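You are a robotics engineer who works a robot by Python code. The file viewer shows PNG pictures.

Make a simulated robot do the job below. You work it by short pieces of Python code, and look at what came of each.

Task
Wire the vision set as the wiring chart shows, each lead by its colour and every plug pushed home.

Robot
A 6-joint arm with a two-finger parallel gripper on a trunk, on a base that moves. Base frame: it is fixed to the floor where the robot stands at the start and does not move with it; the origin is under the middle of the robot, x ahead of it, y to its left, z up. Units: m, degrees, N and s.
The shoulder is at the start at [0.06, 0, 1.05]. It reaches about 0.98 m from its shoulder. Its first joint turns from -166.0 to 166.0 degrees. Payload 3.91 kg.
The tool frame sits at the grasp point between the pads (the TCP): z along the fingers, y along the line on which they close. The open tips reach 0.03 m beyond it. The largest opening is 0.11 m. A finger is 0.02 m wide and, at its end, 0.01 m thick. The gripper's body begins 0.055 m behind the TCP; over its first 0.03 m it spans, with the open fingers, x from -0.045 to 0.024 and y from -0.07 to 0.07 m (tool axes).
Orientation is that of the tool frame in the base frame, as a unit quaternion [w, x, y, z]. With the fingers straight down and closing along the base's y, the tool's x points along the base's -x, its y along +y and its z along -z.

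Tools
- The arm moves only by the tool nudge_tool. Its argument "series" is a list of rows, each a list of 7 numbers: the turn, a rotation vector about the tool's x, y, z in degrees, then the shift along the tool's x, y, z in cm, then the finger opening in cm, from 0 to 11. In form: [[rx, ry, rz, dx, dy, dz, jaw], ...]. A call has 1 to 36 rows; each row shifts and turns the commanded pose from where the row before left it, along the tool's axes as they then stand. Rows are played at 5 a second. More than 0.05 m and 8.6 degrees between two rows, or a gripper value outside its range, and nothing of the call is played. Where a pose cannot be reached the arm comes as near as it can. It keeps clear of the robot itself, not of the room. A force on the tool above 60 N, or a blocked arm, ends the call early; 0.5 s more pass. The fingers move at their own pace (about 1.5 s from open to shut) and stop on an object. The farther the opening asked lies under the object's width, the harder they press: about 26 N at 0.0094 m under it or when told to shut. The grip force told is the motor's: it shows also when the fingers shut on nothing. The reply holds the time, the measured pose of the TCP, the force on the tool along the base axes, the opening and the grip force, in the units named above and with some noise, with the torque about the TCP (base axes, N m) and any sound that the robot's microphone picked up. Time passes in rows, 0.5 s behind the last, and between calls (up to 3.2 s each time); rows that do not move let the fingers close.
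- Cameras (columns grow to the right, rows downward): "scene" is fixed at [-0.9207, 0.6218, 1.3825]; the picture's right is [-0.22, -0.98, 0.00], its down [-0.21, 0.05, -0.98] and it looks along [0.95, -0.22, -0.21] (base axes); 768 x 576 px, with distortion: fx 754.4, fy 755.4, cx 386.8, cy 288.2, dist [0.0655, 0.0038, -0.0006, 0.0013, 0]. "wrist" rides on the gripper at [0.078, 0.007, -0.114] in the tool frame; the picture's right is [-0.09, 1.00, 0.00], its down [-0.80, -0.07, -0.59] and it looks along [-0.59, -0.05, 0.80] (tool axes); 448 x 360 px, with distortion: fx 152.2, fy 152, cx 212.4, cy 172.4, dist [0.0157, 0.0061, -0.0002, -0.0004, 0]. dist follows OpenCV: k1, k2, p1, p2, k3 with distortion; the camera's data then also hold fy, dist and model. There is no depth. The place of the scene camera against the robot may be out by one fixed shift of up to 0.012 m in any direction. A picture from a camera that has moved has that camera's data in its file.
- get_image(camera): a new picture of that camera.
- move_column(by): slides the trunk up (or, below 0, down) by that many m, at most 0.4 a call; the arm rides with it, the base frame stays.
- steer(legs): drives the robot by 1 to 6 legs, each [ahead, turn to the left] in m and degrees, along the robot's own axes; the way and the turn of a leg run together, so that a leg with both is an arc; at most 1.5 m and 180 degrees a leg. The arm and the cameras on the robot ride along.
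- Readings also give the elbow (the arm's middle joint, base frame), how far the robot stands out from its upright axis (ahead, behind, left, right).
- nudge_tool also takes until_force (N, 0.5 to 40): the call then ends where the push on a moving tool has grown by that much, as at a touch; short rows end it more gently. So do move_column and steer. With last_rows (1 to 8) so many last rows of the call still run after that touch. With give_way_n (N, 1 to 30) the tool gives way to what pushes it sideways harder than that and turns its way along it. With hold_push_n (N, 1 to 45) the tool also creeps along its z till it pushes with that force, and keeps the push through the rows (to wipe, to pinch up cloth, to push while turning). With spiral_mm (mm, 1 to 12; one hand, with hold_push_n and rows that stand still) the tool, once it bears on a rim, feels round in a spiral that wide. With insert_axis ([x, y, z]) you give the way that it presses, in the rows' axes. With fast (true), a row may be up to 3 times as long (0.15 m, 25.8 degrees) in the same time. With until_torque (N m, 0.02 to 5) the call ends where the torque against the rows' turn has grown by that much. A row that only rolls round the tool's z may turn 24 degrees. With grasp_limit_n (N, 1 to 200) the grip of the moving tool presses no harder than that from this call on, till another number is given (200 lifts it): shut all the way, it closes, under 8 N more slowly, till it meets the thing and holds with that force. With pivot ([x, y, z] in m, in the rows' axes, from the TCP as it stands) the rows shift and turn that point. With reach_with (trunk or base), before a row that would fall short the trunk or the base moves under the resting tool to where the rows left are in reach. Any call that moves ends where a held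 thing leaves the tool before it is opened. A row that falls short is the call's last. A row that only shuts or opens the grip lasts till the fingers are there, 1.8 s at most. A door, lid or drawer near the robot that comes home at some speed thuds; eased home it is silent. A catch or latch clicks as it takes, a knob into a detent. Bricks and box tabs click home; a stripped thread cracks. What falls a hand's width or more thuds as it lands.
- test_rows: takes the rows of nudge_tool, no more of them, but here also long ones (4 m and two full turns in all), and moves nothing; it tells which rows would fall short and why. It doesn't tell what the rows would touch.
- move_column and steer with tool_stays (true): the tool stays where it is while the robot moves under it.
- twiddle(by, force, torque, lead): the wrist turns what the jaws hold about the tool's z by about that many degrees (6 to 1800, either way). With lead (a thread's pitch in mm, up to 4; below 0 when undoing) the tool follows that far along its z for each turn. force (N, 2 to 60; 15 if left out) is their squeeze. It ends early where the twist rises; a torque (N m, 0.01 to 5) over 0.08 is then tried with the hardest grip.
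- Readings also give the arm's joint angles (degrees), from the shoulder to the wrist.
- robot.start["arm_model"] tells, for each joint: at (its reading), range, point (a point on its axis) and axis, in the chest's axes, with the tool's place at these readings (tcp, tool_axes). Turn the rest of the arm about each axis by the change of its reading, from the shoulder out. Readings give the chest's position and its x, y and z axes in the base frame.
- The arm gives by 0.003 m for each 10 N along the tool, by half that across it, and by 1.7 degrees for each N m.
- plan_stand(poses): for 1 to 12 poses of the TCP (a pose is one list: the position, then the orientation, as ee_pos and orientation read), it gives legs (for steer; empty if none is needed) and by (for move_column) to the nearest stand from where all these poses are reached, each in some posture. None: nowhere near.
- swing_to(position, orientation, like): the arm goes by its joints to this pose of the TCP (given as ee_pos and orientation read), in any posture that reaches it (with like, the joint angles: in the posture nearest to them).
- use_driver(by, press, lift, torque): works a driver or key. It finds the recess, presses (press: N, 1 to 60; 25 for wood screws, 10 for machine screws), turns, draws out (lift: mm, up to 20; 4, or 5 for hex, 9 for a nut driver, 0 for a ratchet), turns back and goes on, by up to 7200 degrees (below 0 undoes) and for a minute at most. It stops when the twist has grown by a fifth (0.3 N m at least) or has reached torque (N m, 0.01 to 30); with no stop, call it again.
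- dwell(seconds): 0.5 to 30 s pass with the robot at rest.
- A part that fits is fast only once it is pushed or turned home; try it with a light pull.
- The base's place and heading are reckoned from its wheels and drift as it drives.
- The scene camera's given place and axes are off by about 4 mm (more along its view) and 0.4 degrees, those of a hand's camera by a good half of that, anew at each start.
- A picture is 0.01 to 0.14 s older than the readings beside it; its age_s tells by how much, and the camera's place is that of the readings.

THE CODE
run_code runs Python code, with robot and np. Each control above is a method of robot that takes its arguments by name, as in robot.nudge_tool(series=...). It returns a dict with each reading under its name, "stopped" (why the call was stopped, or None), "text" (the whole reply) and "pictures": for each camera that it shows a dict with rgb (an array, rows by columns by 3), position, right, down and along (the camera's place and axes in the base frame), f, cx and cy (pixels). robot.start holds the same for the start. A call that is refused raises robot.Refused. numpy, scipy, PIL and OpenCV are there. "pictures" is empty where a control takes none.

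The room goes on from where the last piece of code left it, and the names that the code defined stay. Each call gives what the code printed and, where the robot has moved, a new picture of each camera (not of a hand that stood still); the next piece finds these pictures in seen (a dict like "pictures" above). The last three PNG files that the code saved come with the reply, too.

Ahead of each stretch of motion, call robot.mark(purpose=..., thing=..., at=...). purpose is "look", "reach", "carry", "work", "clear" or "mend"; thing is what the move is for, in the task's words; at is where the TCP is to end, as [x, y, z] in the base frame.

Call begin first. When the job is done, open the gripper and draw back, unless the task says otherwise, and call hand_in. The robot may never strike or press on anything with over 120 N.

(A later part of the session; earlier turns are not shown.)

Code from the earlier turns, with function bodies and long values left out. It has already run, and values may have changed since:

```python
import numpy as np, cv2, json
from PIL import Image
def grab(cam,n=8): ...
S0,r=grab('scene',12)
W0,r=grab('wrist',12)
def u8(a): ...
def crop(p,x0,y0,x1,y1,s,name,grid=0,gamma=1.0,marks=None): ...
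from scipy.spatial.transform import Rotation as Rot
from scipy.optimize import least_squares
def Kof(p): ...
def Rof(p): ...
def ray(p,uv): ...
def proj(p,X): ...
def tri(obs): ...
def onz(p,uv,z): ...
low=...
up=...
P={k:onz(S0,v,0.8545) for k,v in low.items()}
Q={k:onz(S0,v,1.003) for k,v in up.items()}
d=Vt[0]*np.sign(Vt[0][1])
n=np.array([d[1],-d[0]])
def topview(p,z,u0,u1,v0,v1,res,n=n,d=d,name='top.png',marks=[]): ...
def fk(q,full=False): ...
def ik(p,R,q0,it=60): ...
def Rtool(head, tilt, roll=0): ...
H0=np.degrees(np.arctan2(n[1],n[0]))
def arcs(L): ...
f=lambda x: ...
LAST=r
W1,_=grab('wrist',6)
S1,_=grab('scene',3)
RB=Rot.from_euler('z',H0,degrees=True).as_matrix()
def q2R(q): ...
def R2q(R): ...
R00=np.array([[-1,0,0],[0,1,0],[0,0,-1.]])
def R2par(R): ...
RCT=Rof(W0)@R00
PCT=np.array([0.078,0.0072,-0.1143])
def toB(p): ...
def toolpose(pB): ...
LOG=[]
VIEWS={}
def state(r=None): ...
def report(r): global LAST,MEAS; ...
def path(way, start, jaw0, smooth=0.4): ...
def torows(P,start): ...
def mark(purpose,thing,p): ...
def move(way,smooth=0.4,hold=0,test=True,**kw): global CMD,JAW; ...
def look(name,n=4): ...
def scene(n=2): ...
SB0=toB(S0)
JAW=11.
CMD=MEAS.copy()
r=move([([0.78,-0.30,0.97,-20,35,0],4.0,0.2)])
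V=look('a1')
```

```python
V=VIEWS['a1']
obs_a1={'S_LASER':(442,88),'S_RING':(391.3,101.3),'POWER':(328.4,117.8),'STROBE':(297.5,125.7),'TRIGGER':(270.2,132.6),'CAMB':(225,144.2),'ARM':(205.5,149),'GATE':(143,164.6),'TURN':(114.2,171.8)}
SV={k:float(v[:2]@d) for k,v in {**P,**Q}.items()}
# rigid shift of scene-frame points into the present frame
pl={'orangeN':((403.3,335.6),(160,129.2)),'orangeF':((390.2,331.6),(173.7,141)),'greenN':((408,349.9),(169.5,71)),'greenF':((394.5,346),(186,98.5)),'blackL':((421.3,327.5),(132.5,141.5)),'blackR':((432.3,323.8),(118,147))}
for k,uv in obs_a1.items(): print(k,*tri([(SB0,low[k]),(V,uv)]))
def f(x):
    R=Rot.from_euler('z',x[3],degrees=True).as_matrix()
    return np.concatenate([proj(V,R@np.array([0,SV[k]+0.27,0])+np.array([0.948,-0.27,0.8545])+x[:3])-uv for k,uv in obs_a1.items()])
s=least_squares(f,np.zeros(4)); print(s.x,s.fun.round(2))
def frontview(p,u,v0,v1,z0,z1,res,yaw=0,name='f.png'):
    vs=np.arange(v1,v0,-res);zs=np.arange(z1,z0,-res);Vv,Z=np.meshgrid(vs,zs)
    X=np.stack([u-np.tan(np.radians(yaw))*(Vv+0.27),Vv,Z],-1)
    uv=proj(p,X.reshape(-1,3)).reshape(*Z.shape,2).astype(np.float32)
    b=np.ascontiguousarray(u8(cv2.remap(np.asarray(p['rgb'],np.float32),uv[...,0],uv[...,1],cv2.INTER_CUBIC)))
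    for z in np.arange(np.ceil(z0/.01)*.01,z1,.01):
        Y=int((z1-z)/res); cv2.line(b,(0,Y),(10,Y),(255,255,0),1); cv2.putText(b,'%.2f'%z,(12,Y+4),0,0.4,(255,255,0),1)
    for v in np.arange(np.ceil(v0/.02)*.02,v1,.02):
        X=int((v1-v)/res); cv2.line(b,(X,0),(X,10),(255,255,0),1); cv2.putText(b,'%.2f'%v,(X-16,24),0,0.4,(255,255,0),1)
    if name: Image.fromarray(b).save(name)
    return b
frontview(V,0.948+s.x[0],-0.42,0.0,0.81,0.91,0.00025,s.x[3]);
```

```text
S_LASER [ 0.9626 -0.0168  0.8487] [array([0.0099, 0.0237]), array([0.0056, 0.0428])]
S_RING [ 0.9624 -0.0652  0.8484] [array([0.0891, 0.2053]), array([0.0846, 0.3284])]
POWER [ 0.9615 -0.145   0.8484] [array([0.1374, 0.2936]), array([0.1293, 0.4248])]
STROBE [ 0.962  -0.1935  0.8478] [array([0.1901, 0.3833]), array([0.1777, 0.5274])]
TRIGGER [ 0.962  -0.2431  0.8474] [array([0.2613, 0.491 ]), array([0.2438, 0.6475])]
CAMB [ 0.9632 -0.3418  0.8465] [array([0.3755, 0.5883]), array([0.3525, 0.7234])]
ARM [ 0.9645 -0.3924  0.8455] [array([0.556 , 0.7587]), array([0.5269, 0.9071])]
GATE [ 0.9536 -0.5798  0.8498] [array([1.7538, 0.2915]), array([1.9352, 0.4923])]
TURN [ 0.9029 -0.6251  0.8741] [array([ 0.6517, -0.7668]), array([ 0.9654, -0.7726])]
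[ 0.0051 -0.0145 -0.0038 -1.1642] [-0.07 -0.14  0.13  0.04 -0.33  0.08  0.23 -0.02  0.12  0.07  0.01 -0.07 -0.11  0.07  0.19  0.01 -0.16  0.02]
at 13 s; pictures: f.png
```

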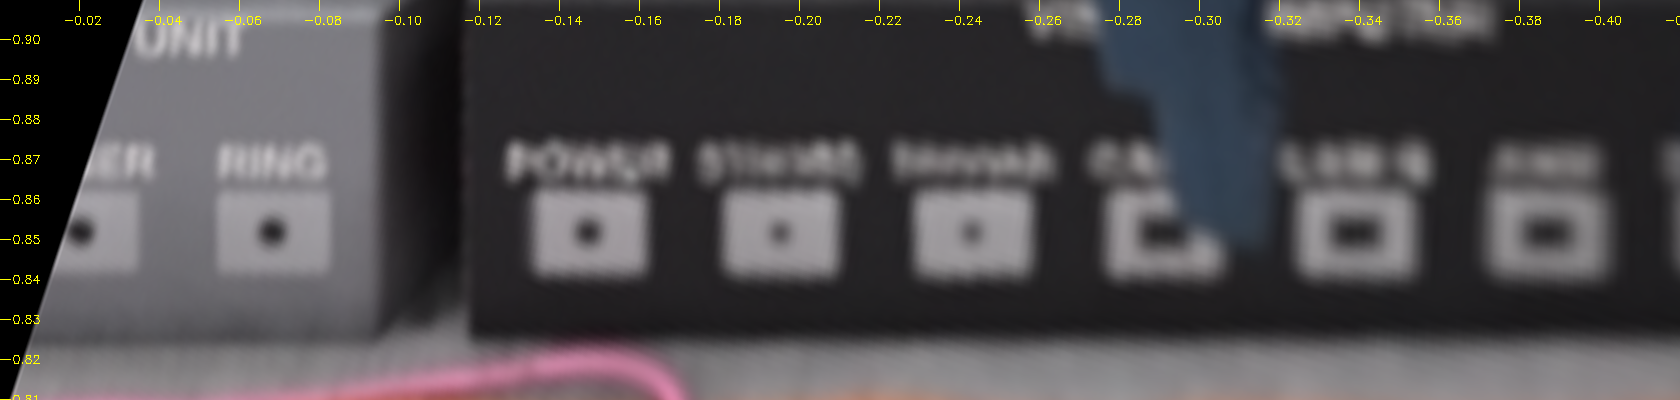

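```python
from scipy.special import erf
KIND={'DC':'b','SYNC':'j','S_LASER':'b','S_RING':'b','POWER':'b','STROBE':'j','TRIGGER':'j','CAMA':'r','CAMB':'r','ARM':'r','DRIVE':'u','SCREEN':'h','GATE':'r','TURN':'u','RING':'b','LASER':'b','BARRIER':'j','LCAM':'r','RCAM':'r','MON':'h'}
HOLE={'b':(.0062,.0062),'j':(.0042,.0042),'r':(.0125,.009),'u':(.0125,.0055),'h':(.0145,.0055)}
NAMES=list(KIND)
CAL=dict(u0=0.9531,yaw=-1.164,zl=0.8507,zu=0.8507+0.1505,v={k:SV[k]-0.0145+(0.0 if k in low else 0.006) for k in NAMES},cam=np.zeros(6),sc=np.zeros(6))
def sock(k,C=None):
    C=C or CAL; v=C['v'][k]
    return np.array([C['u0']-np.tan(np.radians(C['yaw']))*(v+0.27),v,C['zl'] if k in low else C['zu']])
def corr(p,c):
    q=dict(p);R=Rof(p); R2=Rot.from_rotvec(np.radians(c[3:])).as_matrix()@R
    q['position']=p['position']+R.T@c[:3]; q['right'],q['down'],q['along']=R2; return q
def wc(p): return corr(p,CAL['cam'])
def sc(p): return corr(p,CAL['sc'])
def fitplate(p,k,X0=None,free=False,mask=None):
    X0=sock(k) if X0 is None else X0
    a=np.radians(CAL['yaw']); ev=np.array([-np.sin(a),np.cos(a),0]); en=np.array([np.cos(a),np.sin(a),0]); ez=np.array([0,0,1.])
    c=proj(p,np.array([X0+ev*i*.019+ez*j for i in(-1,1) for j in(-.015,.0115)]))
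    x0,y0=np.floor(c.min(0)).astype(int)-3;x1,y1=np.ceil(c.max(0)).astype(int)+4
    Hh,Ww=p['rgb'].shape[:2]; x0=max(x0,0);y0=max(y0,0);x1=min(x1,Ww);y1=min(y1,Hh); S=4
    gx,gy=np.meshgrid(x0+(np.arange((x1-x0)*S)+.5)/S-.5,y0+(np.arange((y1-y0)*S)+.5)/S-.5)
    D=ray(p,np.c_[gx.ravel(),gy.ravel()]); X=p['position']+D*((X0-p['position'])@en/(D@en))[:,None]-X0
    A=(X@ev).reshape(gx.shape);Bz=X[:,2].reshape(gx.shape)
    dn=lambda M:cv2.resize(M,(x1-x0,y1-y0),interpolation=cv2.INTER_AREA)
    Ad,Bd=dn(A),dn(Bz); I=np.asarray(p['rgb'],float)[y0:y1,x0:x1].min(2)
    e=0.0002; st=lambda t:0.5+0.5*np.tanh(t/e)
    x=np.array([0,0,0.8,28,21,*(np.array(HOLE[KIND[k]])*1000)])
    for it in range(2):
        m=(abs(Ad-x[0]/1e3)<.018)&(Bd-x[1]/1e3>-.0145)&(Bd-x[1]/1e3<.008)
        if mask is not None: m&=mask[y0:y1,x0:x1]
        def f(x):
            a_=A-x[0]/1e3;b_=Bz-x[1]/1e3
            pl=st(x[3]/2e3-abs(a_))*st(x[4]/2e3-abs(b_))
            ho=st(x[5]/2e3-np.hypot(a_,b_)) if KIND[k] in 'bj' else st(x[5]/2e3-abs(a_))*st(x[6]/2e3-abs(b_))
            M=np.stack([dn(cv2.GaussianBlur(t,(0,0),abs(x[2])*S+.01))[m] for t in(pl,ho)]+[np.ones(m.sum())],1)
            w=np.linalg.lstsq(M,I[m],rcond=None)[0]
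            return np.r_[M@w-I[m],(x[3:]-np.r_[28,21,np.array(HOLE[KIND[k]])*1000])*(2 if free else 30)]
        s=least_squares(f,x,diff_step=None,x_scale=1,max_nfev=25,loss='soft_l1',f_scale=8);x=s.x
    X=X0+ev*x[0]/1e3+ez*x[1]/1e3
    return proj(p,X),x,np.sqrt(np.mean(s.fun**2))
OBS={}
for k in ['S_RING','POWER','STROBE','TRIGGER','CAMB','ARM','GATE','TURN']:
    uv,x,e=fitplate(V,k,free=True); print(k,uv,obs_a1[k],x.round(2),round(e,1)); OBS['a1',k]=uv
for k in NAMES:
    X0=np.array([0.948,0,0]); dd=ray(SB0,{**low,**up}[k]); X0=SB0['position']+dd*(0.948-SB0['position'][0])/dd[0]
    uv,x,e=fitplate(SB0,k,X0); print(k,uv,{**low,**up}[k],x[:3].round(2),round(e,1),X0); OBS['scene',k]=uv
```

```text
S_RING [391.7741 101.9774] (391.3, 101.3) [-0.24  1.39  0.85 28.61 19.52  6.93  6.2 ] 4.0
POWER [328.428  118.4847] (328.4, 117.8) [ 0.04  1.5   0.96 28.37 20.89  6.33  6.2 ] 4.5
STROBE [297.5153 126.3425] (297.5, 125.7) [-0.7   1.42  0.97 28.85 21.29  4.35  4.2 ] 3.7
TRIGGER [270.4695 133.2749] (270.2, 132.6) [ 0.01  1.58  0.91 29.43 21.85  4.57  4.2 ] 3.7
CAMB [225.0387 144.542 ] (225, 144.2) [ 0.07  1.18  0.94 29.43 21.27 12.92  7.67] 2.7
ARM [205.6666 149.3794] (205.5, 149) [ 0.81  1.14  0.98 29.68 21.42 12.27  6.39] 3.8
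GATE [143.1543 164.9855] (143, 164.6) [ 0.38  1.28  1.06 30.24 20.78 10.68  8.24] 2.8
TURN [114.1858 171.9813] (114.2, 171.8) [ 1.29  0.8   0.93 30.34 19.   14.37  4.76] 4.0
DC [204.3333 372.4174] (204.0, 372.0) [-0.78 -1.14  0.24] 7.8 [0.948  0.1347 0.8543]
SYNC [238.872  362.4955] (238.4, 362.0) [-1.22 -1.46  0.36] 5.1 [0.948  0.0428 0.8545]
S_LASER [255.7728 357.5681] (255.3, 357.1) [-1.29 -1.43  0.39] 5.0 [ 0.948  -0.0053  0.8545]
S_RING [272.0022 352.9084] (271.4, 352.4) [-1.73 -1.64  0.33] 4.8 [ 0.948  -0.0531  0.8546]
POWER [297.1869 345.5733] (296.8, 345.1) [-1.18 -1.46  0.44] 6.7 [ 0.948  -0.1326  0.8546]
STROBE [311.6585 341.3271] (311.2, 341.0) [-1.48 -1.16  0.42] 5.5 [ 0.948  -0.1801  0.8545]
TRIGGER [325.7787 337.2701] (325.4, 336.9) [-1.27 -1.24  0.44] 5.5 [ 0.948  -0.2288  0.8545]
CAMA [339.2086 333.5257] (338.9, 333.0) [-1.07 -1.62 -0.36] 7.6 [ 0.948  -0.2768  0.8545]
CAMB [352.324  329.7739] (351.9, 329.3) [-1.54 -1.6   0.32] 6.3 [ 0.948  -0.3248  0.8544]
ARM [364.8309 326.1767] (364.4, 325.6) [-1.63 -1.91  0.39] 8.1 [ 0.948  -0.3726  0.8547]
DRIVE [377.0178 322.6141] (376.7, 322.1) [-1.25 -1.69  0.39] 7.1 [ 0.948  -0.4214  0.8545]
SCREEN [388.6887 319.2824] (388.3, 318.8) [-1.59 -1.68  0.36] 7.1 [ 0.948  -0.469   0.8544]
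GATE [411.1103 312.8054] (410.6, 312.4) [-2.24 -1.61  0.42] 6.1 [ 0.948  -0.5651  0.8544]
TURN [436.0925 305.7256] (435.5, 305.2) [-2.83 -2.11  0.38] 4.7 [ 0.948  -0.6804  0.8545]
RING [201.9963 304.3018] (201.5, 303.7) [-1.14 -1.52  0.24] 6.3 [0.948  0.1319 1.0057]
LASER [261.0461 292.0237] (260.6, 291.6) [-1.22 -1.19 -0.34] 5.1 [ 0.948  -0.0276  1.0053]
BARRIER [306.6625 282.5232] (306.1, 282.0) [-1.76 -1.57  0.67] 5.4 [ 0.948  -0.1677  1.0056]
LCAM [346.9477 274.0802] (346.5, 273.6) [-1.58 -1.48  0.3 ] 6.8 [ 0.948  -0.3071  1.0055]
RCAM [381.0355 266.9656] (380.6, 266.4) [-1.71 -1.78  0.38] 4.2 [ 0.948  -0.4376  1.0057]
MON [432.7619 256.1621] (432.2, 255.7) [-2.6  -1.69 -0.24] 9.4 [ 0.948  -0.6615  1.0055]
at 13 s; pictures: none, as the robot has not moved
```

```python
def BA(verbose=True,extra=None):
    def unpack(x):
        return dict(u0=x[0],yaw=x[1],zl=x[2],zu=x[3],cam=x[4:10]*[1e-3,1e-3,1e-3,1,1,1],sc=x[10:16]*[1e-3,1e-3,1e-3,1,1,1],v=dict(zip(NAMES,x[16:36])))
    x0=np.r_[CAL['u0'],CAL['yaw'],CAL['zl'],CAL['zu'],CAL['cam']*[1e3,1e3,1e3,1,1,1],CAL['sc']*[1e3,1e3,1e3,1,1,1],[CAL['v'][k] for k in NAMES]]
    vs=sorted({a for a,_ in OBS if a!='scene'}); x0=np.r_[x0,np.zeros(6*len(vs))]
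    def f(x):
        C=unpack(x);res=[]
        cams={'scene':corr(SB0,C['sc'])}
        for i,a in enumerate(vs): cams[a]=corr(VIEWS[a],C['cam']+x[36+6*i:42+6*i]*[1e-3,1e-3,1e-3,1,1,1])
        for a in cams:
            ks=[k for (b,k) in OBS if b==a]
            res.append(((proj(cams[a],np.array([sock(k,C) for k in ks]))-np.array([OBS[a,k] for k in ks]))/(0.1 if a=='scene' else 0.15)).ravel())
        res+= [x[4:7]/2.0,x[7:10]/0.25,x[10:13]/25,x[13:16]/1.5,(x[36:].reshape(-1,6)/[.3,.3,.3,.05,.05,.05]).ravel()]
        if extra: res.append(extra(C))
        return np.concatenate(res)
    s=least_squares(f,x0,x_scale=np.r_[1e-3,.1,1e-3,1e-3,np.tile([1,1,1,.1,.1,.1],2),np.full(20,1e-3),np.tile([1,1,1,.1,.1,.1],len(vs))],loss='soft_l1',f_scale=2)
    CAL.update(unpack(s.x)); sd=np.sqrt(np.diag(np.linalg.inv(s.jac.T@s.jac)))
    if verbose:
        print('rms',np.sqrt(np.mean(s.fun**2)).round(2),'u0,yaw,zl,zu',s.x[:4],sd[:4],'\ncam',s.x[4:10].round(2),sd[4:10].round(2),'sc',s.x[10:16].round(2))
        print({k:round(float(v),4) for k,v in CAL['v'].items()})
    return s
BA()
ZB=0.8245
topview(wc(V),ZB+0.006,0.80,0.97,-0.56,-0.30,0.0002,n=np.array([1,0]),d=np.array([0,1]),name='a.png')
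mark('reach','orange plug',[0.868,-0.43,0.905])
r=move([([0.868,-0.43,0.905,-90,35,0],3.4,0.2)])
V=look('a2'); 
topview(wc(V),ZB+0.006,0.80,0.97,-0.56,-0.36,0.0002,n=np.array([1,0]),d=np.array([0,1]),name='b.png')
crop(V,100,0,400,220,5,'c.png',20);
```

```text
rms 0.31 u0,yaw,zl,zu [ 0.9543 -1.0284  0.8513  1.0031] [0.0051 0.268  0.0035 0.0026] 
cam [-0.1   0.   -0.05  0.02 -0.05  0.09] [2.   2.   2.   0.23 0.23 0.14] sc [-18.12   2.26   0.93  -0.11  -0.7   -0.36]
{'DC': 0.1218, 'SYNC': 0.0292, 'S_LASER': -0.0192, 'S_RING': -0.0675, 'POWER': -0.1468, 'STROBE': -0.1948, 'TRIGGER': -0.2431, 'CAMA': -0.291, 'CAMB': -0.3394, 'ARM': -0.3874, 'DRIVE': -0.4358, 'SCREEN': -0.4837, 'GATE': -0.5806, 'TURN': -0.6961, 'RING': 0.1181, 'LASER': -0.0421, 'BARRIER': -0.1831, 'LCAM': -0.3226, 'RCAM': -0.4533, 'MON': -0.6779}
t 15.6 meas [  0.868   -0.43     0.9034 -89.8379  34.8924   0.2224] 
   m-c [-0.0438  0.034  -1.5607  0.1621 -0.1076  0.2224] F [ 0.3 -0.7  0.6] T [ 0.02 -0.04  0.  ] open 0.0336 grip 0.0 q [4.3, 37.3, 0.0, 73.5, -37.3, 70.4, 98.9] cz 0.8715 stop None ["joints allow a turn about the tool's z of: [70.0, -270.0]"]
at 16 s; pictures: scene, wrist, a.png, b.png, c.png
```

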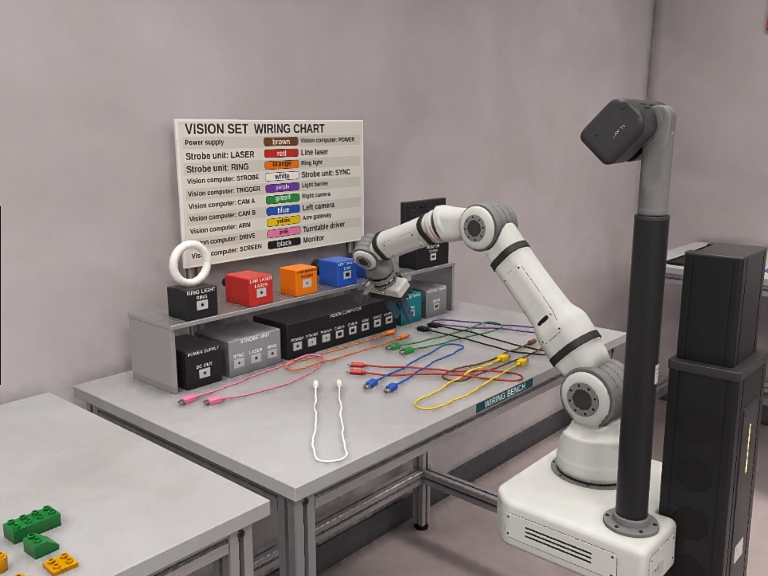

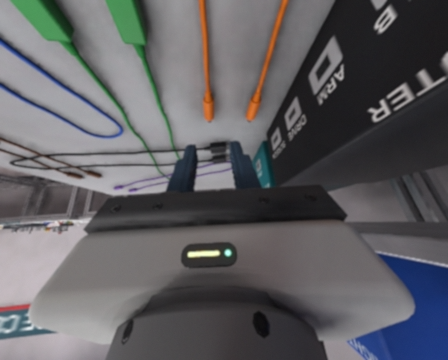

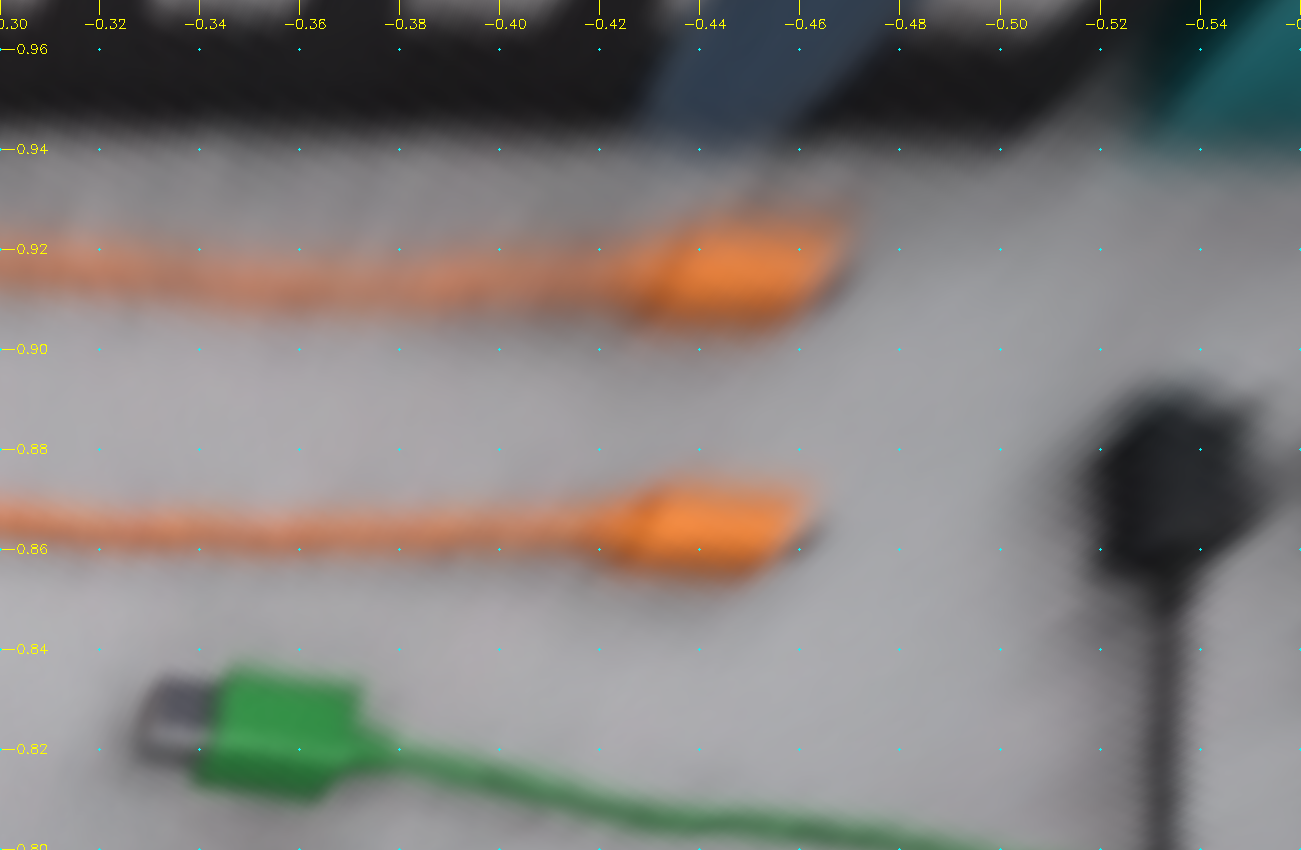

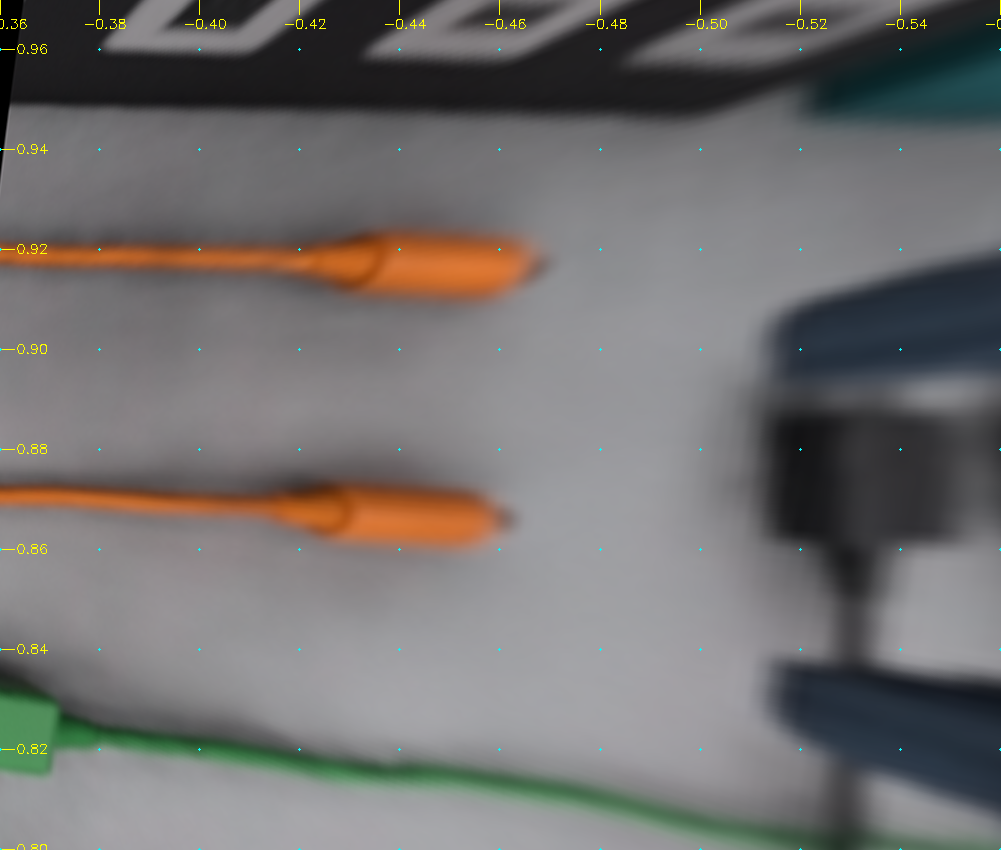

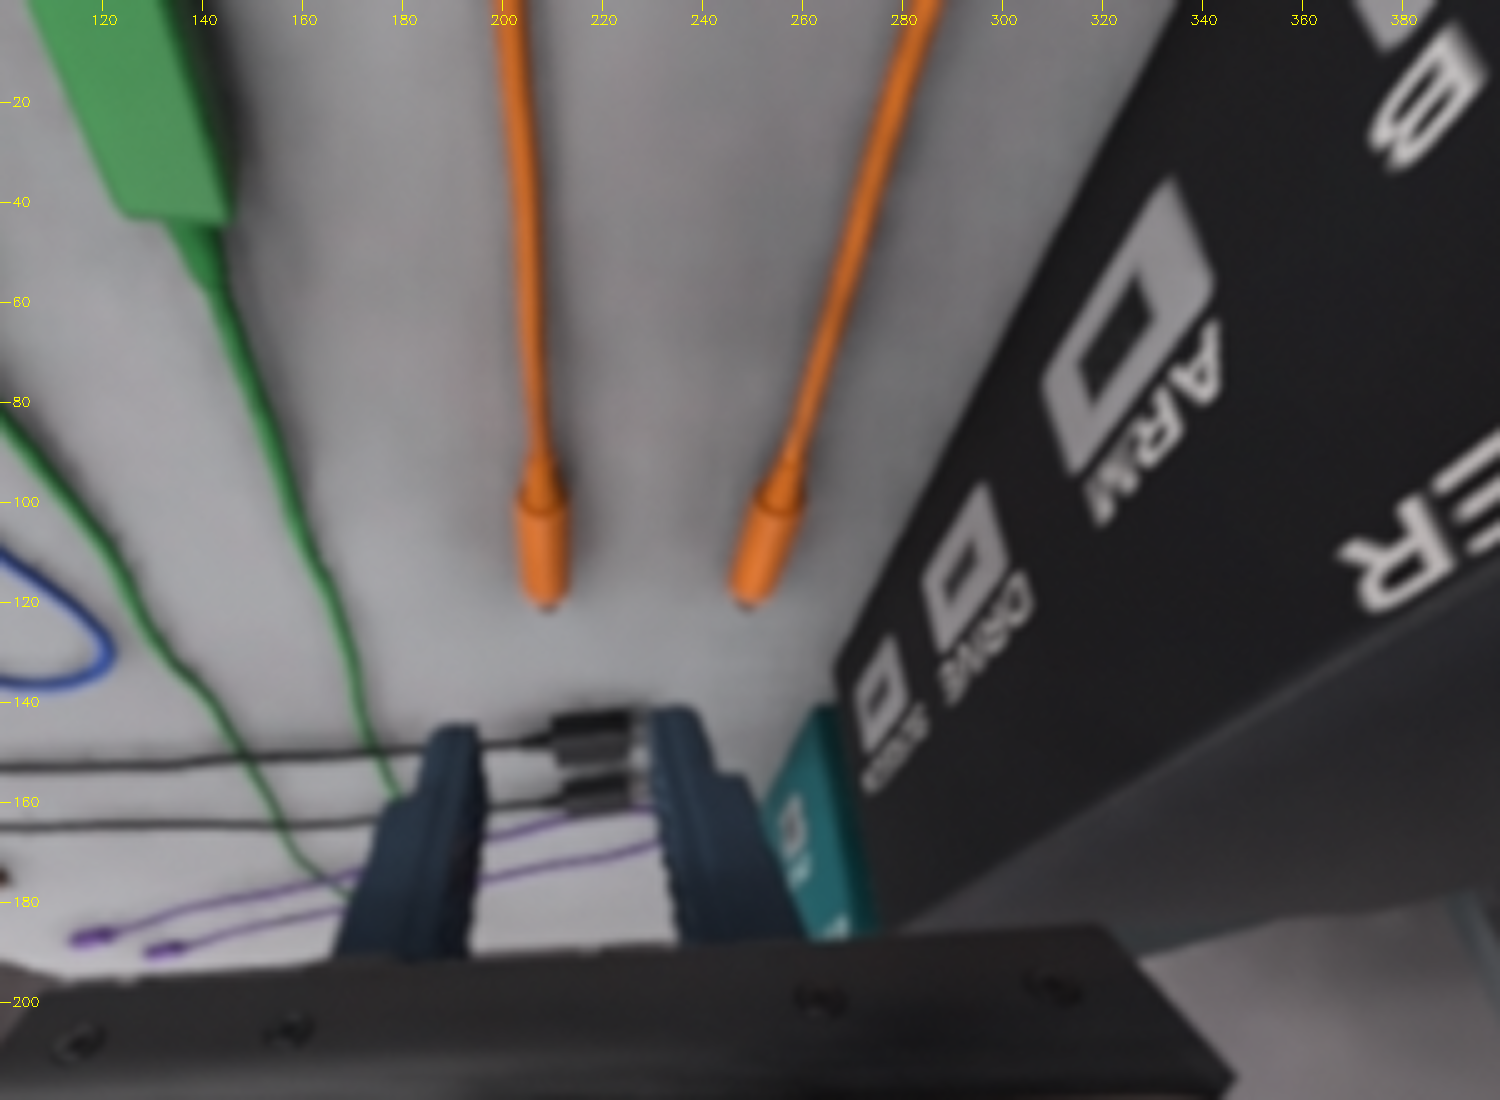

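```python
V=VIEWS['a2']
for k in ['ARM','DRIVE','SCREEN']:
    uv,x,e=fitplate(wc(V),k); print(k,uv,x.round(2),round(e,1)); OBS['a2',k]=uv
BA()
def toolpts(p,pts,c=None):
    t,R=toolpose(p); return proj(corr(p,CAL['cam'] if c is None else c),t+np.array(pts)@R.T)
def fingers(o): return [[x,s*y,z] for s in(-1,1) for x,y,z in[(0.01,o/2,0.03),(-0.01,o/2,0.03),(0.01,o/2+0.01,0.03),(0.01,o/2,0.0)]]
print(toolpts(V,fingers(0.034)))
crop(V,170,130,260,195,16,'a.png',10,gamma=0.6,marks=toolpts(V,fingers(0.034)))
a=crop(VIEWS['W1'],130,130,300,195,10,'b.png',10,gamma=0.6,marks=toolpts(VIEWS['W1'],fingers(0.11)))
# plug model: x forward, origin at the middle of the body's front face
def ring(x,ry,rz,box=False):
    if box: return [[x,i*ry,j*rz] for i in(-1,1) for j in(-1,1)]
    return [[x,ry*np.cos(a),rz*np.sin(a)] for a in np.linspace(0,2*np.pi,20,endpoint=False)]
DIM={'b':dict(L=.027,w=.012,h=.012,tip=.010,tw=.0055,th=.0055),'j':dict(L=.03,w=.012,h=.012,tip=.014,tw=.0035,th=.0035),'r':dict(L=.025,w=.016,h=.014,tip=.012,tw=.012,th=.008),'u':dict(L=.028,w=.016,h=.010,tip=.012,tw=.012,th=.0045),'h':dict(L=.025,w=.02,h=.011,tip=.01,tw=.014,th=.0045)}
def parts(kind,D=None):
    D=D or DIM[kind]; bx=kind not in 'bj'; rr=min(D['w'],D['h'])*0.36
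    return [np.array(ring(0,D['w']/2,D['h']/2,bx)+ring(-D['L'],D['w']/2,D['h']/2,bx)),
            np.array(ring(-D['L'],rr,rr)+ring(-D['L']-.012,.0022,.0022)),
            np.array(ring(-D['L']-.012,.0018,.0018)+ring(-D['L']-.02,.0018,.0018)),
            np.array(ring(0,D['tw']/2,D['th']/2,bx)+ring(D['tip'],D['tw']/2,D['th']/2,bx))]
def Rplug(head,pitch=0,roll=0): return Rot.from_euler('ZYX',[head,-pitch,roll],degrees=True).as_matrix()
def sil(p,polys,box,S=8,sig=0.9):
    x0,y0,x1,y1=box; M=np.zeros(((y1-y0)*S,(x1-x0)*S),np.uint8)
    for X in polys:
        uv=(proj(p,X)-[x0,y0]+0.5)*S-0.5
        cv2.fillConvexPoly(M,cv2.convexHull(np.round(uv*16).astype(np.int32)),255,cv2.LINE_8,4)
    M=cv2.resize(M.astype(np.float32)/255,(x1-x0,y1-y0),interpolation=cv2.INTER_AREA)
    return cv2.GaussianBlur(M,(0,0),sig)
def chroma(rgb,col):
    rgb=np.asarray(rgb,float)
    if col=='white': return rgb.mean(2)/255*3
    if col=='black': return -rgb.mean(2)/255*2
    c=np.array({'orange':(220,110,35),'red':(200,50,45),'brown':(125,75,50),'yellow':(235,200,50),'green':(50,140,65),'blue':(45,85,190),'purple':(120,60,170),'pink':(235,120,170)}[col],float)
    c-=c.mean();c/=np.linalg.norm(c); return (rgb@c)/(rgb.mean(2)*0.5+60)
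def overlay(p,kind,x,s=10,pad=14,D=None,gamma=0.8):
    R=Rplug(*x[3:]); ps=[x[:3]+q@R.T for q in parts(kind,D)]; uv=proj(p,np.concatenate(ps)); Hh,Ww=p['rgb'].shape[:2]
    c=(uv.min(0)+uv.max(0))/2; h=int(max(np.ptp(uv,axis=0))/2+pad); x0,y0=max(int(c[0])-h,0),max(int(c[1])-h,0); x1,y1=min(x0+2*h,Ww),min(y0+2*h,Hh); s=max(2,int(560/(2*h)))
    b=crop(p,x0,y0,x1,y1,s,None,gamma=gamma)
    for X in [ps[0],ps[3]]:
        cv2.polylines(b,[cv2.convexHull(np.round((proj(p,X)-[x0,y0]+.5)*s-.5).astype(np.int32))],True,(0,255,255),1)
    o=np.zeros((560,560,3),np.uint8); b=b[:560,:560]; o[:b.shape[0],:b.shape[1]]=b; return o
def fitplug(views,kind,col,x0,free=(0,1,3),dims=False,occ=None):
    x0=np.r_[x0,np.zeros(6-len(x0))].astype(float); D0=dict(DIM[kind]); data=[]
    for p in views:
        R=Rplug(*x0[3:]); uv=proj(p,np.concatenate([x0[:3]+q@R.T for q in parts(kind)[:2]])); Hh,Ww=p['rgb'].shape[:2]
        a=np.maximum(np.floor(uv.min(0)).astype(int)-8,0); b=np.minimum(np.ceil(uv.max(0)).astype(int)+9,[Ww,Hh]); box=(a[0],a[1],b[0],b[1])
        data.append((p,box,chroma(p['rgb'][a[1]:b[1],a[0]:b[0]],col),0.5 if Ww>500 else 0.95))
    sc_=np.array([1e-3,1e-3,1e-3,2,2,2])
    def un(y):
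        x=x0.copy(); x[list(free)]+=y[:len(free)]*sc_[list(free)]; D=dict(D0)
        if dims:
            D['L']+=y[len(free)]*1e-3; D['w']+=y[len(free)+1]*1e-3; D['h']=D['w'] if kind in 'bj' else D['h']+y[len(free)+2]*1e-3
        return x,D
    def f(y):
        x,D=un(y);R=Rplug(*x[3:]);res=[]
        for p,box,I,sig in data:
            ps=[x[:3]+q@R.T for q in parts(kind,D)[:3]]
            M=sil(p,ps,box,sig=sig); Mm=np.c_[M.ravel(),np.ones(M.size)]; w=np.linalg.lstsq(Mm,I.ravel(),rcond=None)[0]
            if w[0]<0: w=np.array([0,I.mean()])
            res.append(Mm@w-I.ravel())
        return np.concatenate(res+[y*0.003])
    N=len(free)+(3 if dims else 0); y=np.zeros(N)
    for h in (1.0,0.6,0.4,0.3,0.3,0.2,0.2,0.2,0.15,0.15):
        r0=f(y);J=np.stack([(f(y+h*e)-f(y-h*e))/(2*h) for e in np.eye(N)],1)
        dy=-np.linalg.lstsq(J,r0,rcond=None)[0]; best=min([0,.5,1,2],key=lambda t:np.sum(f(y+t*dy)**2)); y=y+best*dy
    x,D=un(y); return x,D,np.sqrt(np.mean(f(y)**2))
vs=[wc(VIEWS[a]) for a in('a1','a2')]+[sc(SB0)]
ims=[]
for x0 in ([0.866,-0.453,0.830,-92],[0.917,-0.459,0.830,-91]):
    x,D,e=fitplug(vs,'b','orange',x0,free=(0,1,2,3),dims=True); print(x,D,e); ims.append(np.hstack([overlay(p,'b',x,D=D) for p in vs]))
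Image.fromarray(np.vstack(ims)).save('c.png')
```

```text
ARM [322.2283  67.8327] [ 0.87  0.06  0.98 28.22 19.96 12.96  8.7 ] 4.2
DRIVE [291.494  114.1494] [ 1.43 -0.12  0.89 29.   20.41 13.32  5.62] 3.8
SCREEN [275.2524 138.9392] [ 1.57 -0.16  0.99 29.49 20.65 14.65  5.57] 5.6
rms 0.31 u0,yaw,zl,zu [ 0.9561 -1.0532  0.8501  1.0028] [0.0018 0.2486 0.0025 0.0023] 
cam [ 0.52 -0.12 -0.26  0.02 -0.06  0.08] [1.16 1.94 1.35 0.16 0.22 0.12] sc [-19.38   2.2  -10.01  -0.09  -0.7   -0.36]
{'DC': 0.1248, 'SYNC': 0.0316, 'S_LASER': -0.017, 'S_RING': -0.0655, 'POWER': -0.1453, 'STROBE': -0.1937, 'TRIGGER': -0.2423, 'CAMA': -0.2904, 'CAMB': -0.3391, 'ARM': -0.3874, 'DRIVE': -0.4359, 'SCREEN': -0.4842, 'GATE': -0.5817, 'TURN': -0.6978, 'RING': 0.1211, 'LASER': -0.04, 'BARRIER': -0.1819, 'LCAM': -0.3222, 'RCAM': -0.4536, 'MON': -0.6795}
[[194.2105 143.7541]
 [197.037  160.1245]
 [184.6688 144.5021]
 [190.9521 158.9286]
 [227.081  141.1456]
 [227.5956 157.8679]
 [236.8924 140.3573]
 [229.7684 156.0427]]
[  0.8665  -0.457    0.8263 -93.7704   0.       0.    ] {'L': np.float64(0.02890249068119817), 'w': np.float64(0.010965590399351638), 'h': np.float64(0.010965590399351638), 'tip': 0.01, 'tw': 0.0055, 'th': 0.0055} 0.14157816355730202
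[  0.9182  -0.4635   0.8266 -92.7643   0.       0.    ] {'L': np.float64(0.029891914976439376), 'w': np.float64(0.011021117520913797), 'h': np.float64(0.011021117520913797), 'tip': 0.01, 'tw': 0.0055, 'th': 0.0055} 0.12461989055742481
at 16 s; pictures: a.png, b.png, c.png
```

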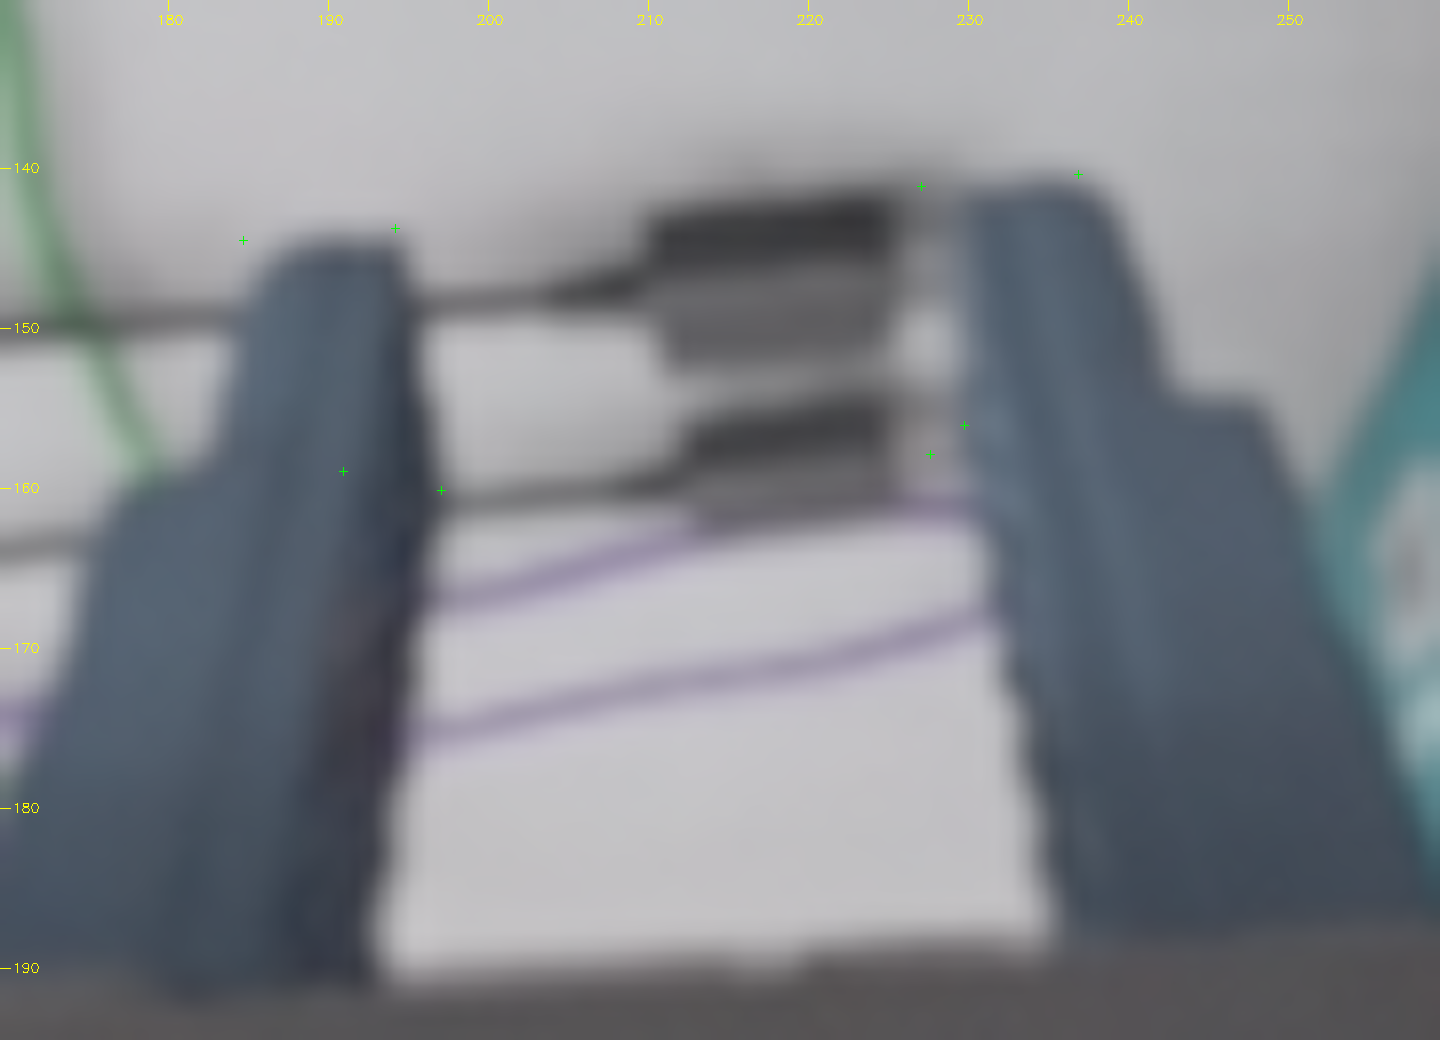

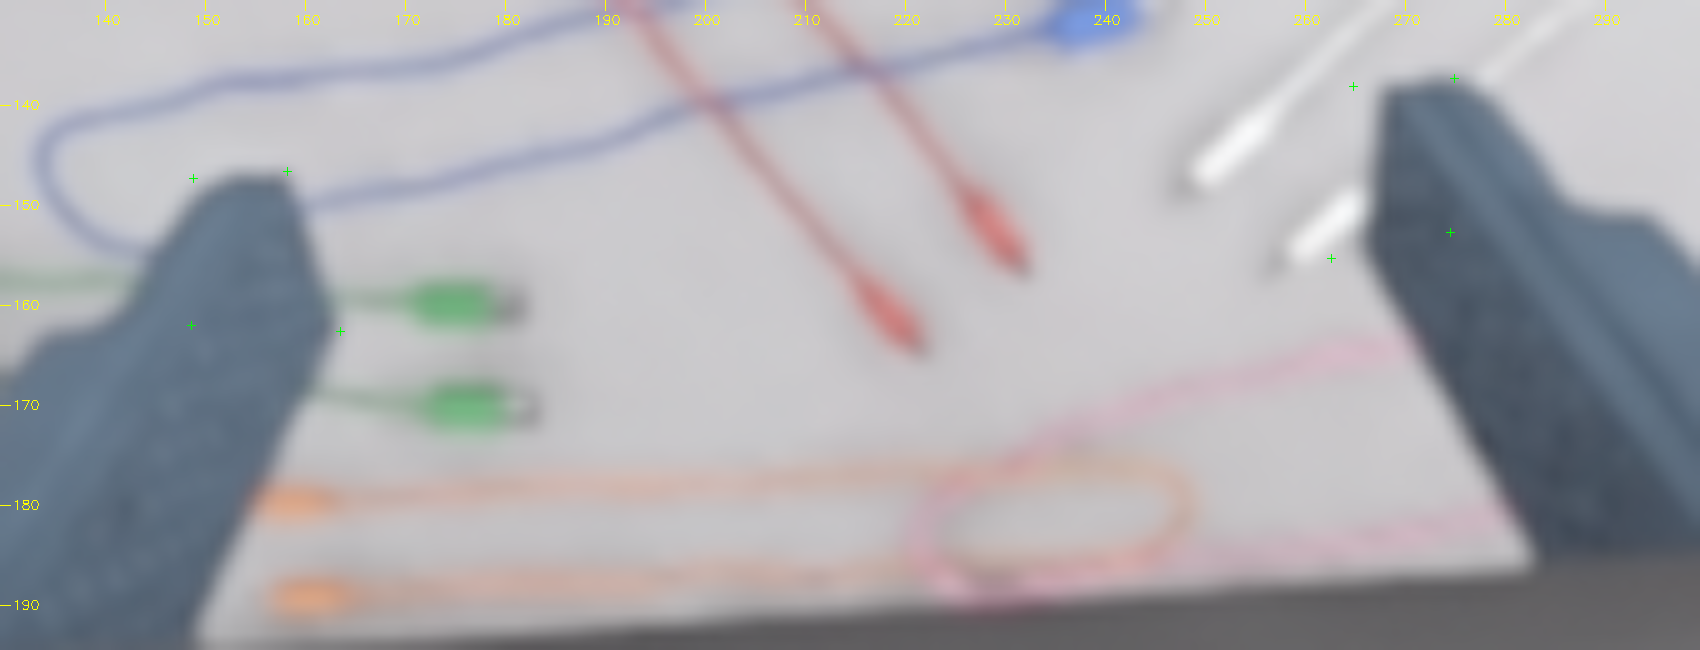

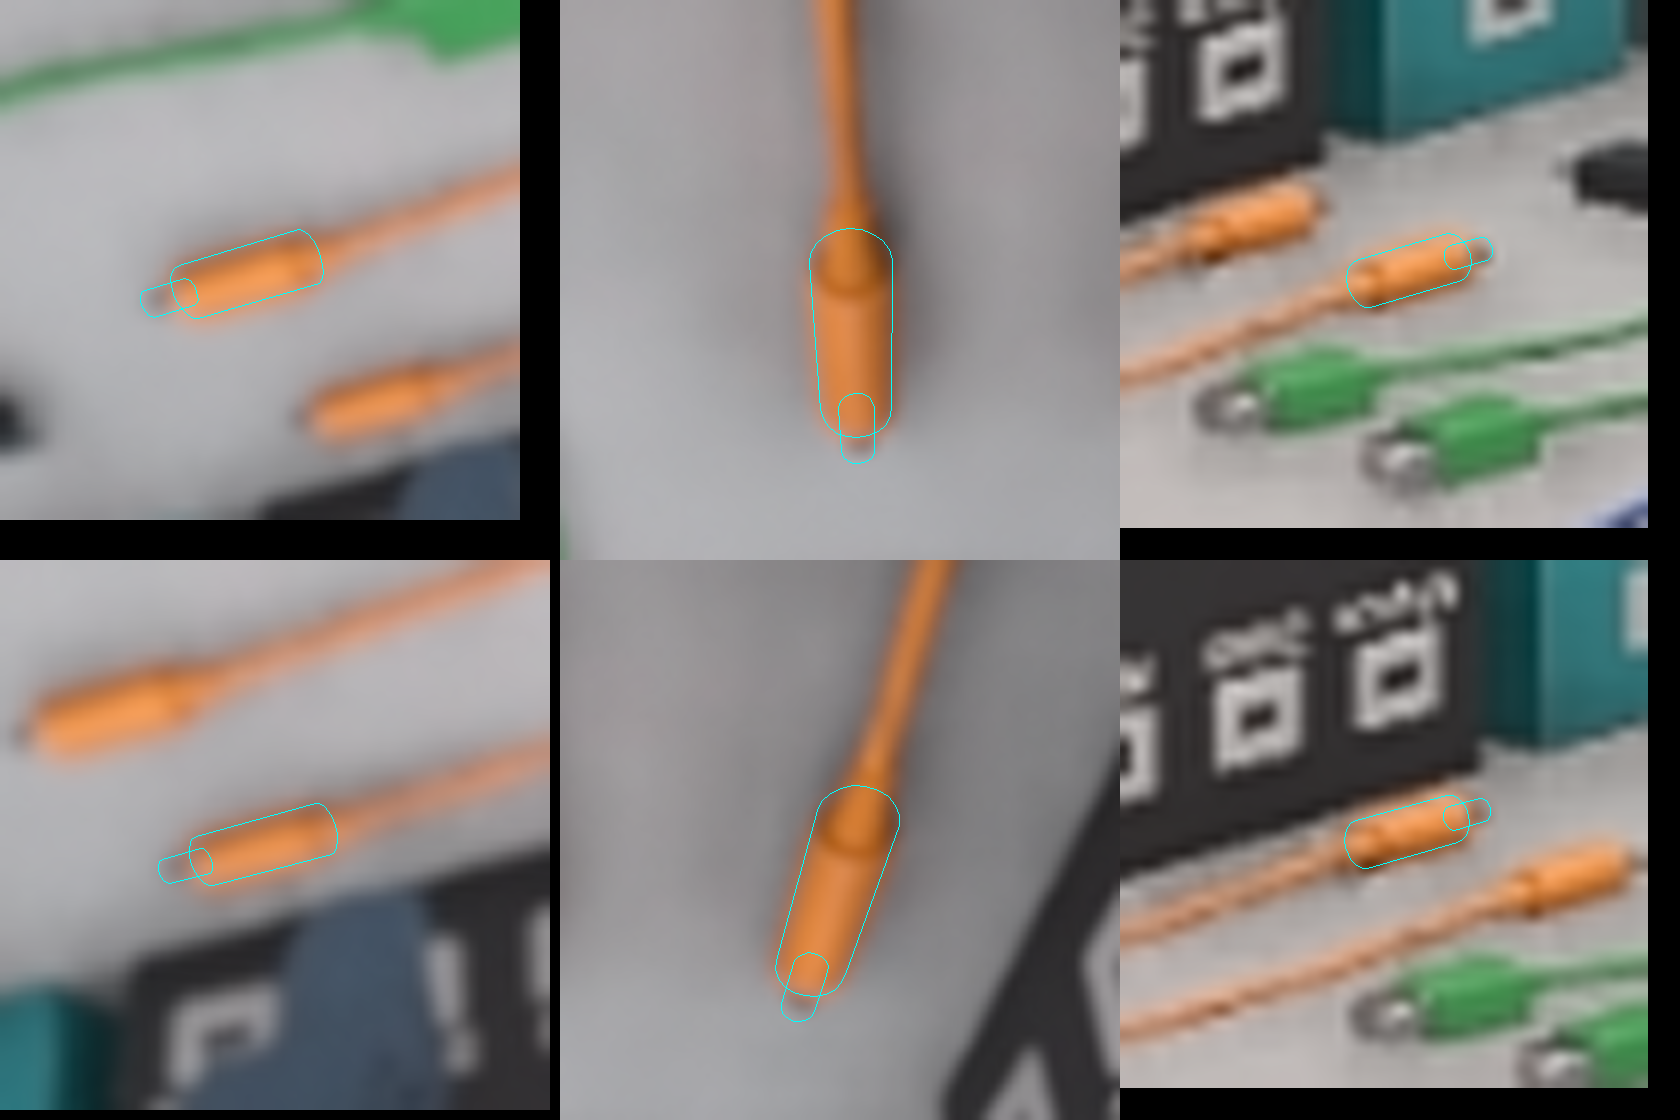

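```python
FOBS=[('a2',0.034,(194.5,144.3),(229.7,141.1)),('W1',0.11,(158.2,147.1),(267.6,138.2))]
def fextra(C):
    res=[]
    for a,o,l,r_ in FOBS:
        uv=toolpts(VIEWS[a],[[0.01,-o/2-.0012,0.03],[0.01,o/2+.0012,0.03]],C['cam'])-np.array([l,r_])
        res+=[uv[:,0].mean()/0.25,uv[:,1].mean()/0.8,(uv[0,1]-uv[1,1])/0.5,(uv[0,0]-uv[1,0])/1.5]
    return np.array(res)
BA(extra=fextra); print(fextra(CAL))
vs=[wc(VIEWS[a]) for a in('a1','a2')]
DIM['b'].update(L=.028,w=.0112,h=.0112)
xN,D,e=fitplug(vs,'b','orange',[0.866,-0.457,0.8265,-93],free=(0,1,2,3)); print(xN)
xF,D,e=fitplug(vs,'b','orange',[0.917,-0.463,0.8265,-93],free=(0,1,2,3)); print(xF)
BACK=0.030
def grasp_pose(x,z,back=BACK,head=None):
    h=x[3] if head is None else head; a=np.radians(h)
    return np.array([x[0]-back*np.cos(a),x[1]-back*np.sin(a),z,h,35,0])
g=grasp_pose(xN,0.860); print(g)
mark('reach','orange plug',[g[0],g[1],0.852])
g2=g.copy(); g2[2]=0.846
r=move([(g,3.0,0.025),(g2,3.0,0.007)],until_force=3)
```

```text
rms 0.34 u0,yaw,zl,zu [ 0.9547 -1.1473  0.8497  1.0018] [0.0013 0.2136 0.0012 0.0012] 
cam [-0.72 -0.34  0.9  -0.07 -0.01  0.07] [0.56 0.69 0.88 0.14 0.19 0.1 ] sc [-18.05   2.26  -1.67  -0.07  -0.71  -0.38]
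{'DC': 0.1214, 'SYNC': 0.0287, 'S_LASER': -0.0197, 'S_RING': -0.0679, 'POWER': -0.1474, 'STROBE': -0.1955, 'TRIGGER': -0.2439, 'CAMA': -0.2916, 'CAMB': -0.3401, 'ARM': -0.3881, 'DRIVE': -0.4363, 'SCREEN': -0.4843, 'GATE': -0.5812, 'TURN': -0.6965, 'RING': 0.1176, 'LASER': -0.0427, 'BARRIER': -0.1838, 'LCAM': -0.3233, 'RCAM': -0.454, 'MON': -0.6785}
[-0.384  -0.0165 -0.742  -0.1704  0.0479 -0.1235 -0.2773 -0.2229]
[  0.8652  -0.4552   0.827  -93.894    0.       0.    ]
[  0.9161  -0.4606   0.8276 -92.9682   0.       0.    ]
[  0.8672  -0.4253   0.86   -93.894   35.       0.    ]
t 19.8 meas [  0.8682  -0.4242   0.8512 -93.9781  35.0881  -0.0362] 
   m-c [ 1.0527  1.0851  5.2136 -0.0841  0.0881 -0.0362] F [-0.4 -0.4  1.1] T [-0.    0.01 -0.01] open 0.0295 grip 0.6 q [3.7, 41.2, 0.0, 75.0, -38.0, 69.0, 106.1] cz 0.8715 stop stopped in row 19: the force on the tool changed by as much as was asked; the commanded pose now lies on the row's line, as far along as the tool got ["joints allow a turn about the tool's z of: [60.0, -270.0]", "stopped in row 19: the force on the tool changed by as much as was asked; the commanded pose now lies on the row's line, as far along as the tool got"]
at 20 s; pictures: scene, wrist
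```

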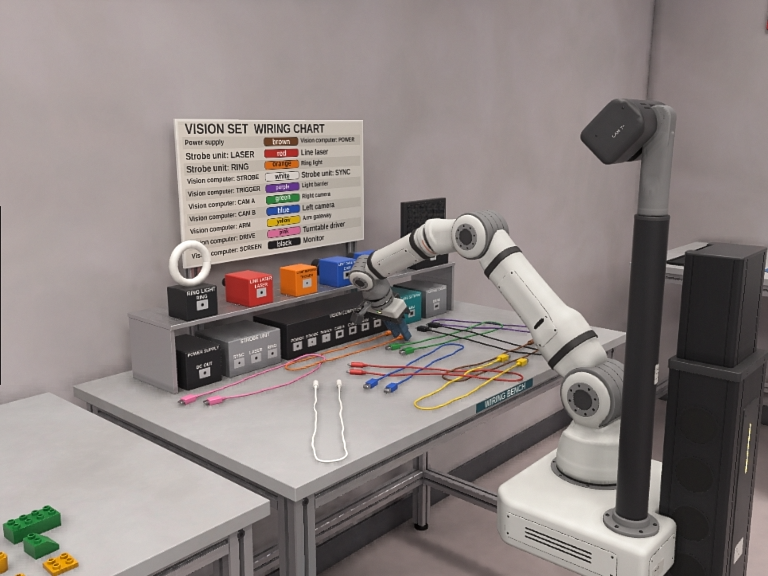

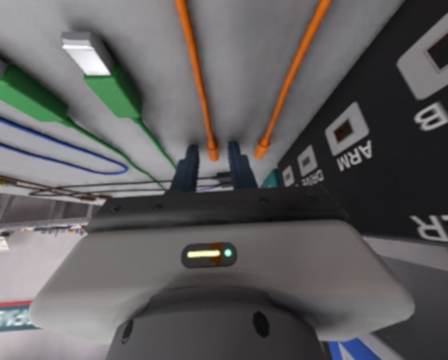

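```python
for t,R,e,Re,q,c in LOG: print((e-t)*1000,np.degrees(Rot.from_matrix(Re@R.T).as_rotvec()))
V=look('a3')
for k in ['CAMB','ARM','DRIVE','SCREEN']:
    uv,x,e=fitplate(wc(V),k); print(k,uv,x.round(2),round(e,1))
    if k!='CAMB': OBS['a3',k]=uv
BA(extra=fextra)
ZT=0.8512; ZB=ZT-0.0303
CMD=np.r_[g[:2],0.8512,g[3:]]; JAW=3.0
mark('reach','orange plug',CMD)
g1=CMD.copy(); g1[2]+=0.0008
rows=torows([np.r_[g1,3.0],np.r_[g1,0]],CMD)
r=robot.nudge_tool(series=rows); CMD=g1;JAW=0; report(r)
V=look('a4'); crop(V,160,100,270,195,12,'a.png',10,gamma=0.7);
```

```text
[-0.5799  1.9189 -2.3431] [-0.0578  0.0369  0.0915]
[-1.3086 -0.6084 -2.861 ] [-0.1119 -0.1607  0.0133]
[-0.6674  0.4541 -1.3393] [-0.1438 -0.0223  0.0091]
[-1.21    0.6516 -0.4136] [ 0.0009 -0.0353 -0.1774]
CAMB [464.1626  35.1172] [ 0.76  0.3   0.85 27.77 20.16 12.73  9.06] 4.0
ARM [342.3737 131.1174] [ 1.2   0.22  1.05 28.36 20.06 12.72  8.8 ] 4.2
DRIVE [305.6627 161.2216] [ 1.82  0.26  0.92 28.78 20.37 12.69  5.8 ] 3.5
SCREEN [287.3264 176.3544] [ 2.07  0.26  0.98 29.09 20.47 14.56  5.96] 4.5
rms 0.36 u0,yaw,zl,zu [ 0.9555 -1.1787  0.8492  1.0017] [0.0009 0.2063 0.0008 0.0012] 
cam [-0.68 -0.29  1.11 -0.11  0.01  0.06] [0.54 0.64 0.8  0.09 0.18 0.09] sc [-18.85   2.28  -5.41  -0.07  -0.73  -0.39]
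{'DC': 0.1221, 'SYNC': 0.0291, 'S_LASER': -0.0193, 'S_RING': -0.0676, 'POWER': -0.1473, 'STROBE': -0.1955, 'TRIGGER': -0.244, 'CAMA': -0.2918, 'CAMB': -0.3404, 'ARM': -0.3885, 'DRIVE': -0.4368, 'SCREEN': -0.485, 'GATE': -0.582, 'TURN': -0.6975, 'RING': 0.1183, 'LASER': -0.0424, 'BARRIER': -0.1838, 'LCAM': -0.3236, 'RCAM': -0.4545, 'MON': -0.6794}
t 20.7 meas [  0.8678  -0.4239   0.8524 -94.1124  35.1064   0.0689] 
   m-c [ 0.6541  1.358   0.4416 -0.2184  0.1064  0.0689] F [-0.5 -0.5  0.2] T [ 0.    0.04 -0.01] open 0.0108 grip 26.0 q [3.7, 41.2, 0.0, 75.0, -38.0, 69.1, 106.0] cz 0.8715 stop None ["joints allow a turn about the tool's z of: [60.0, -270.0]"]
at 21 s; pictures: scene, wrist, a.png
```

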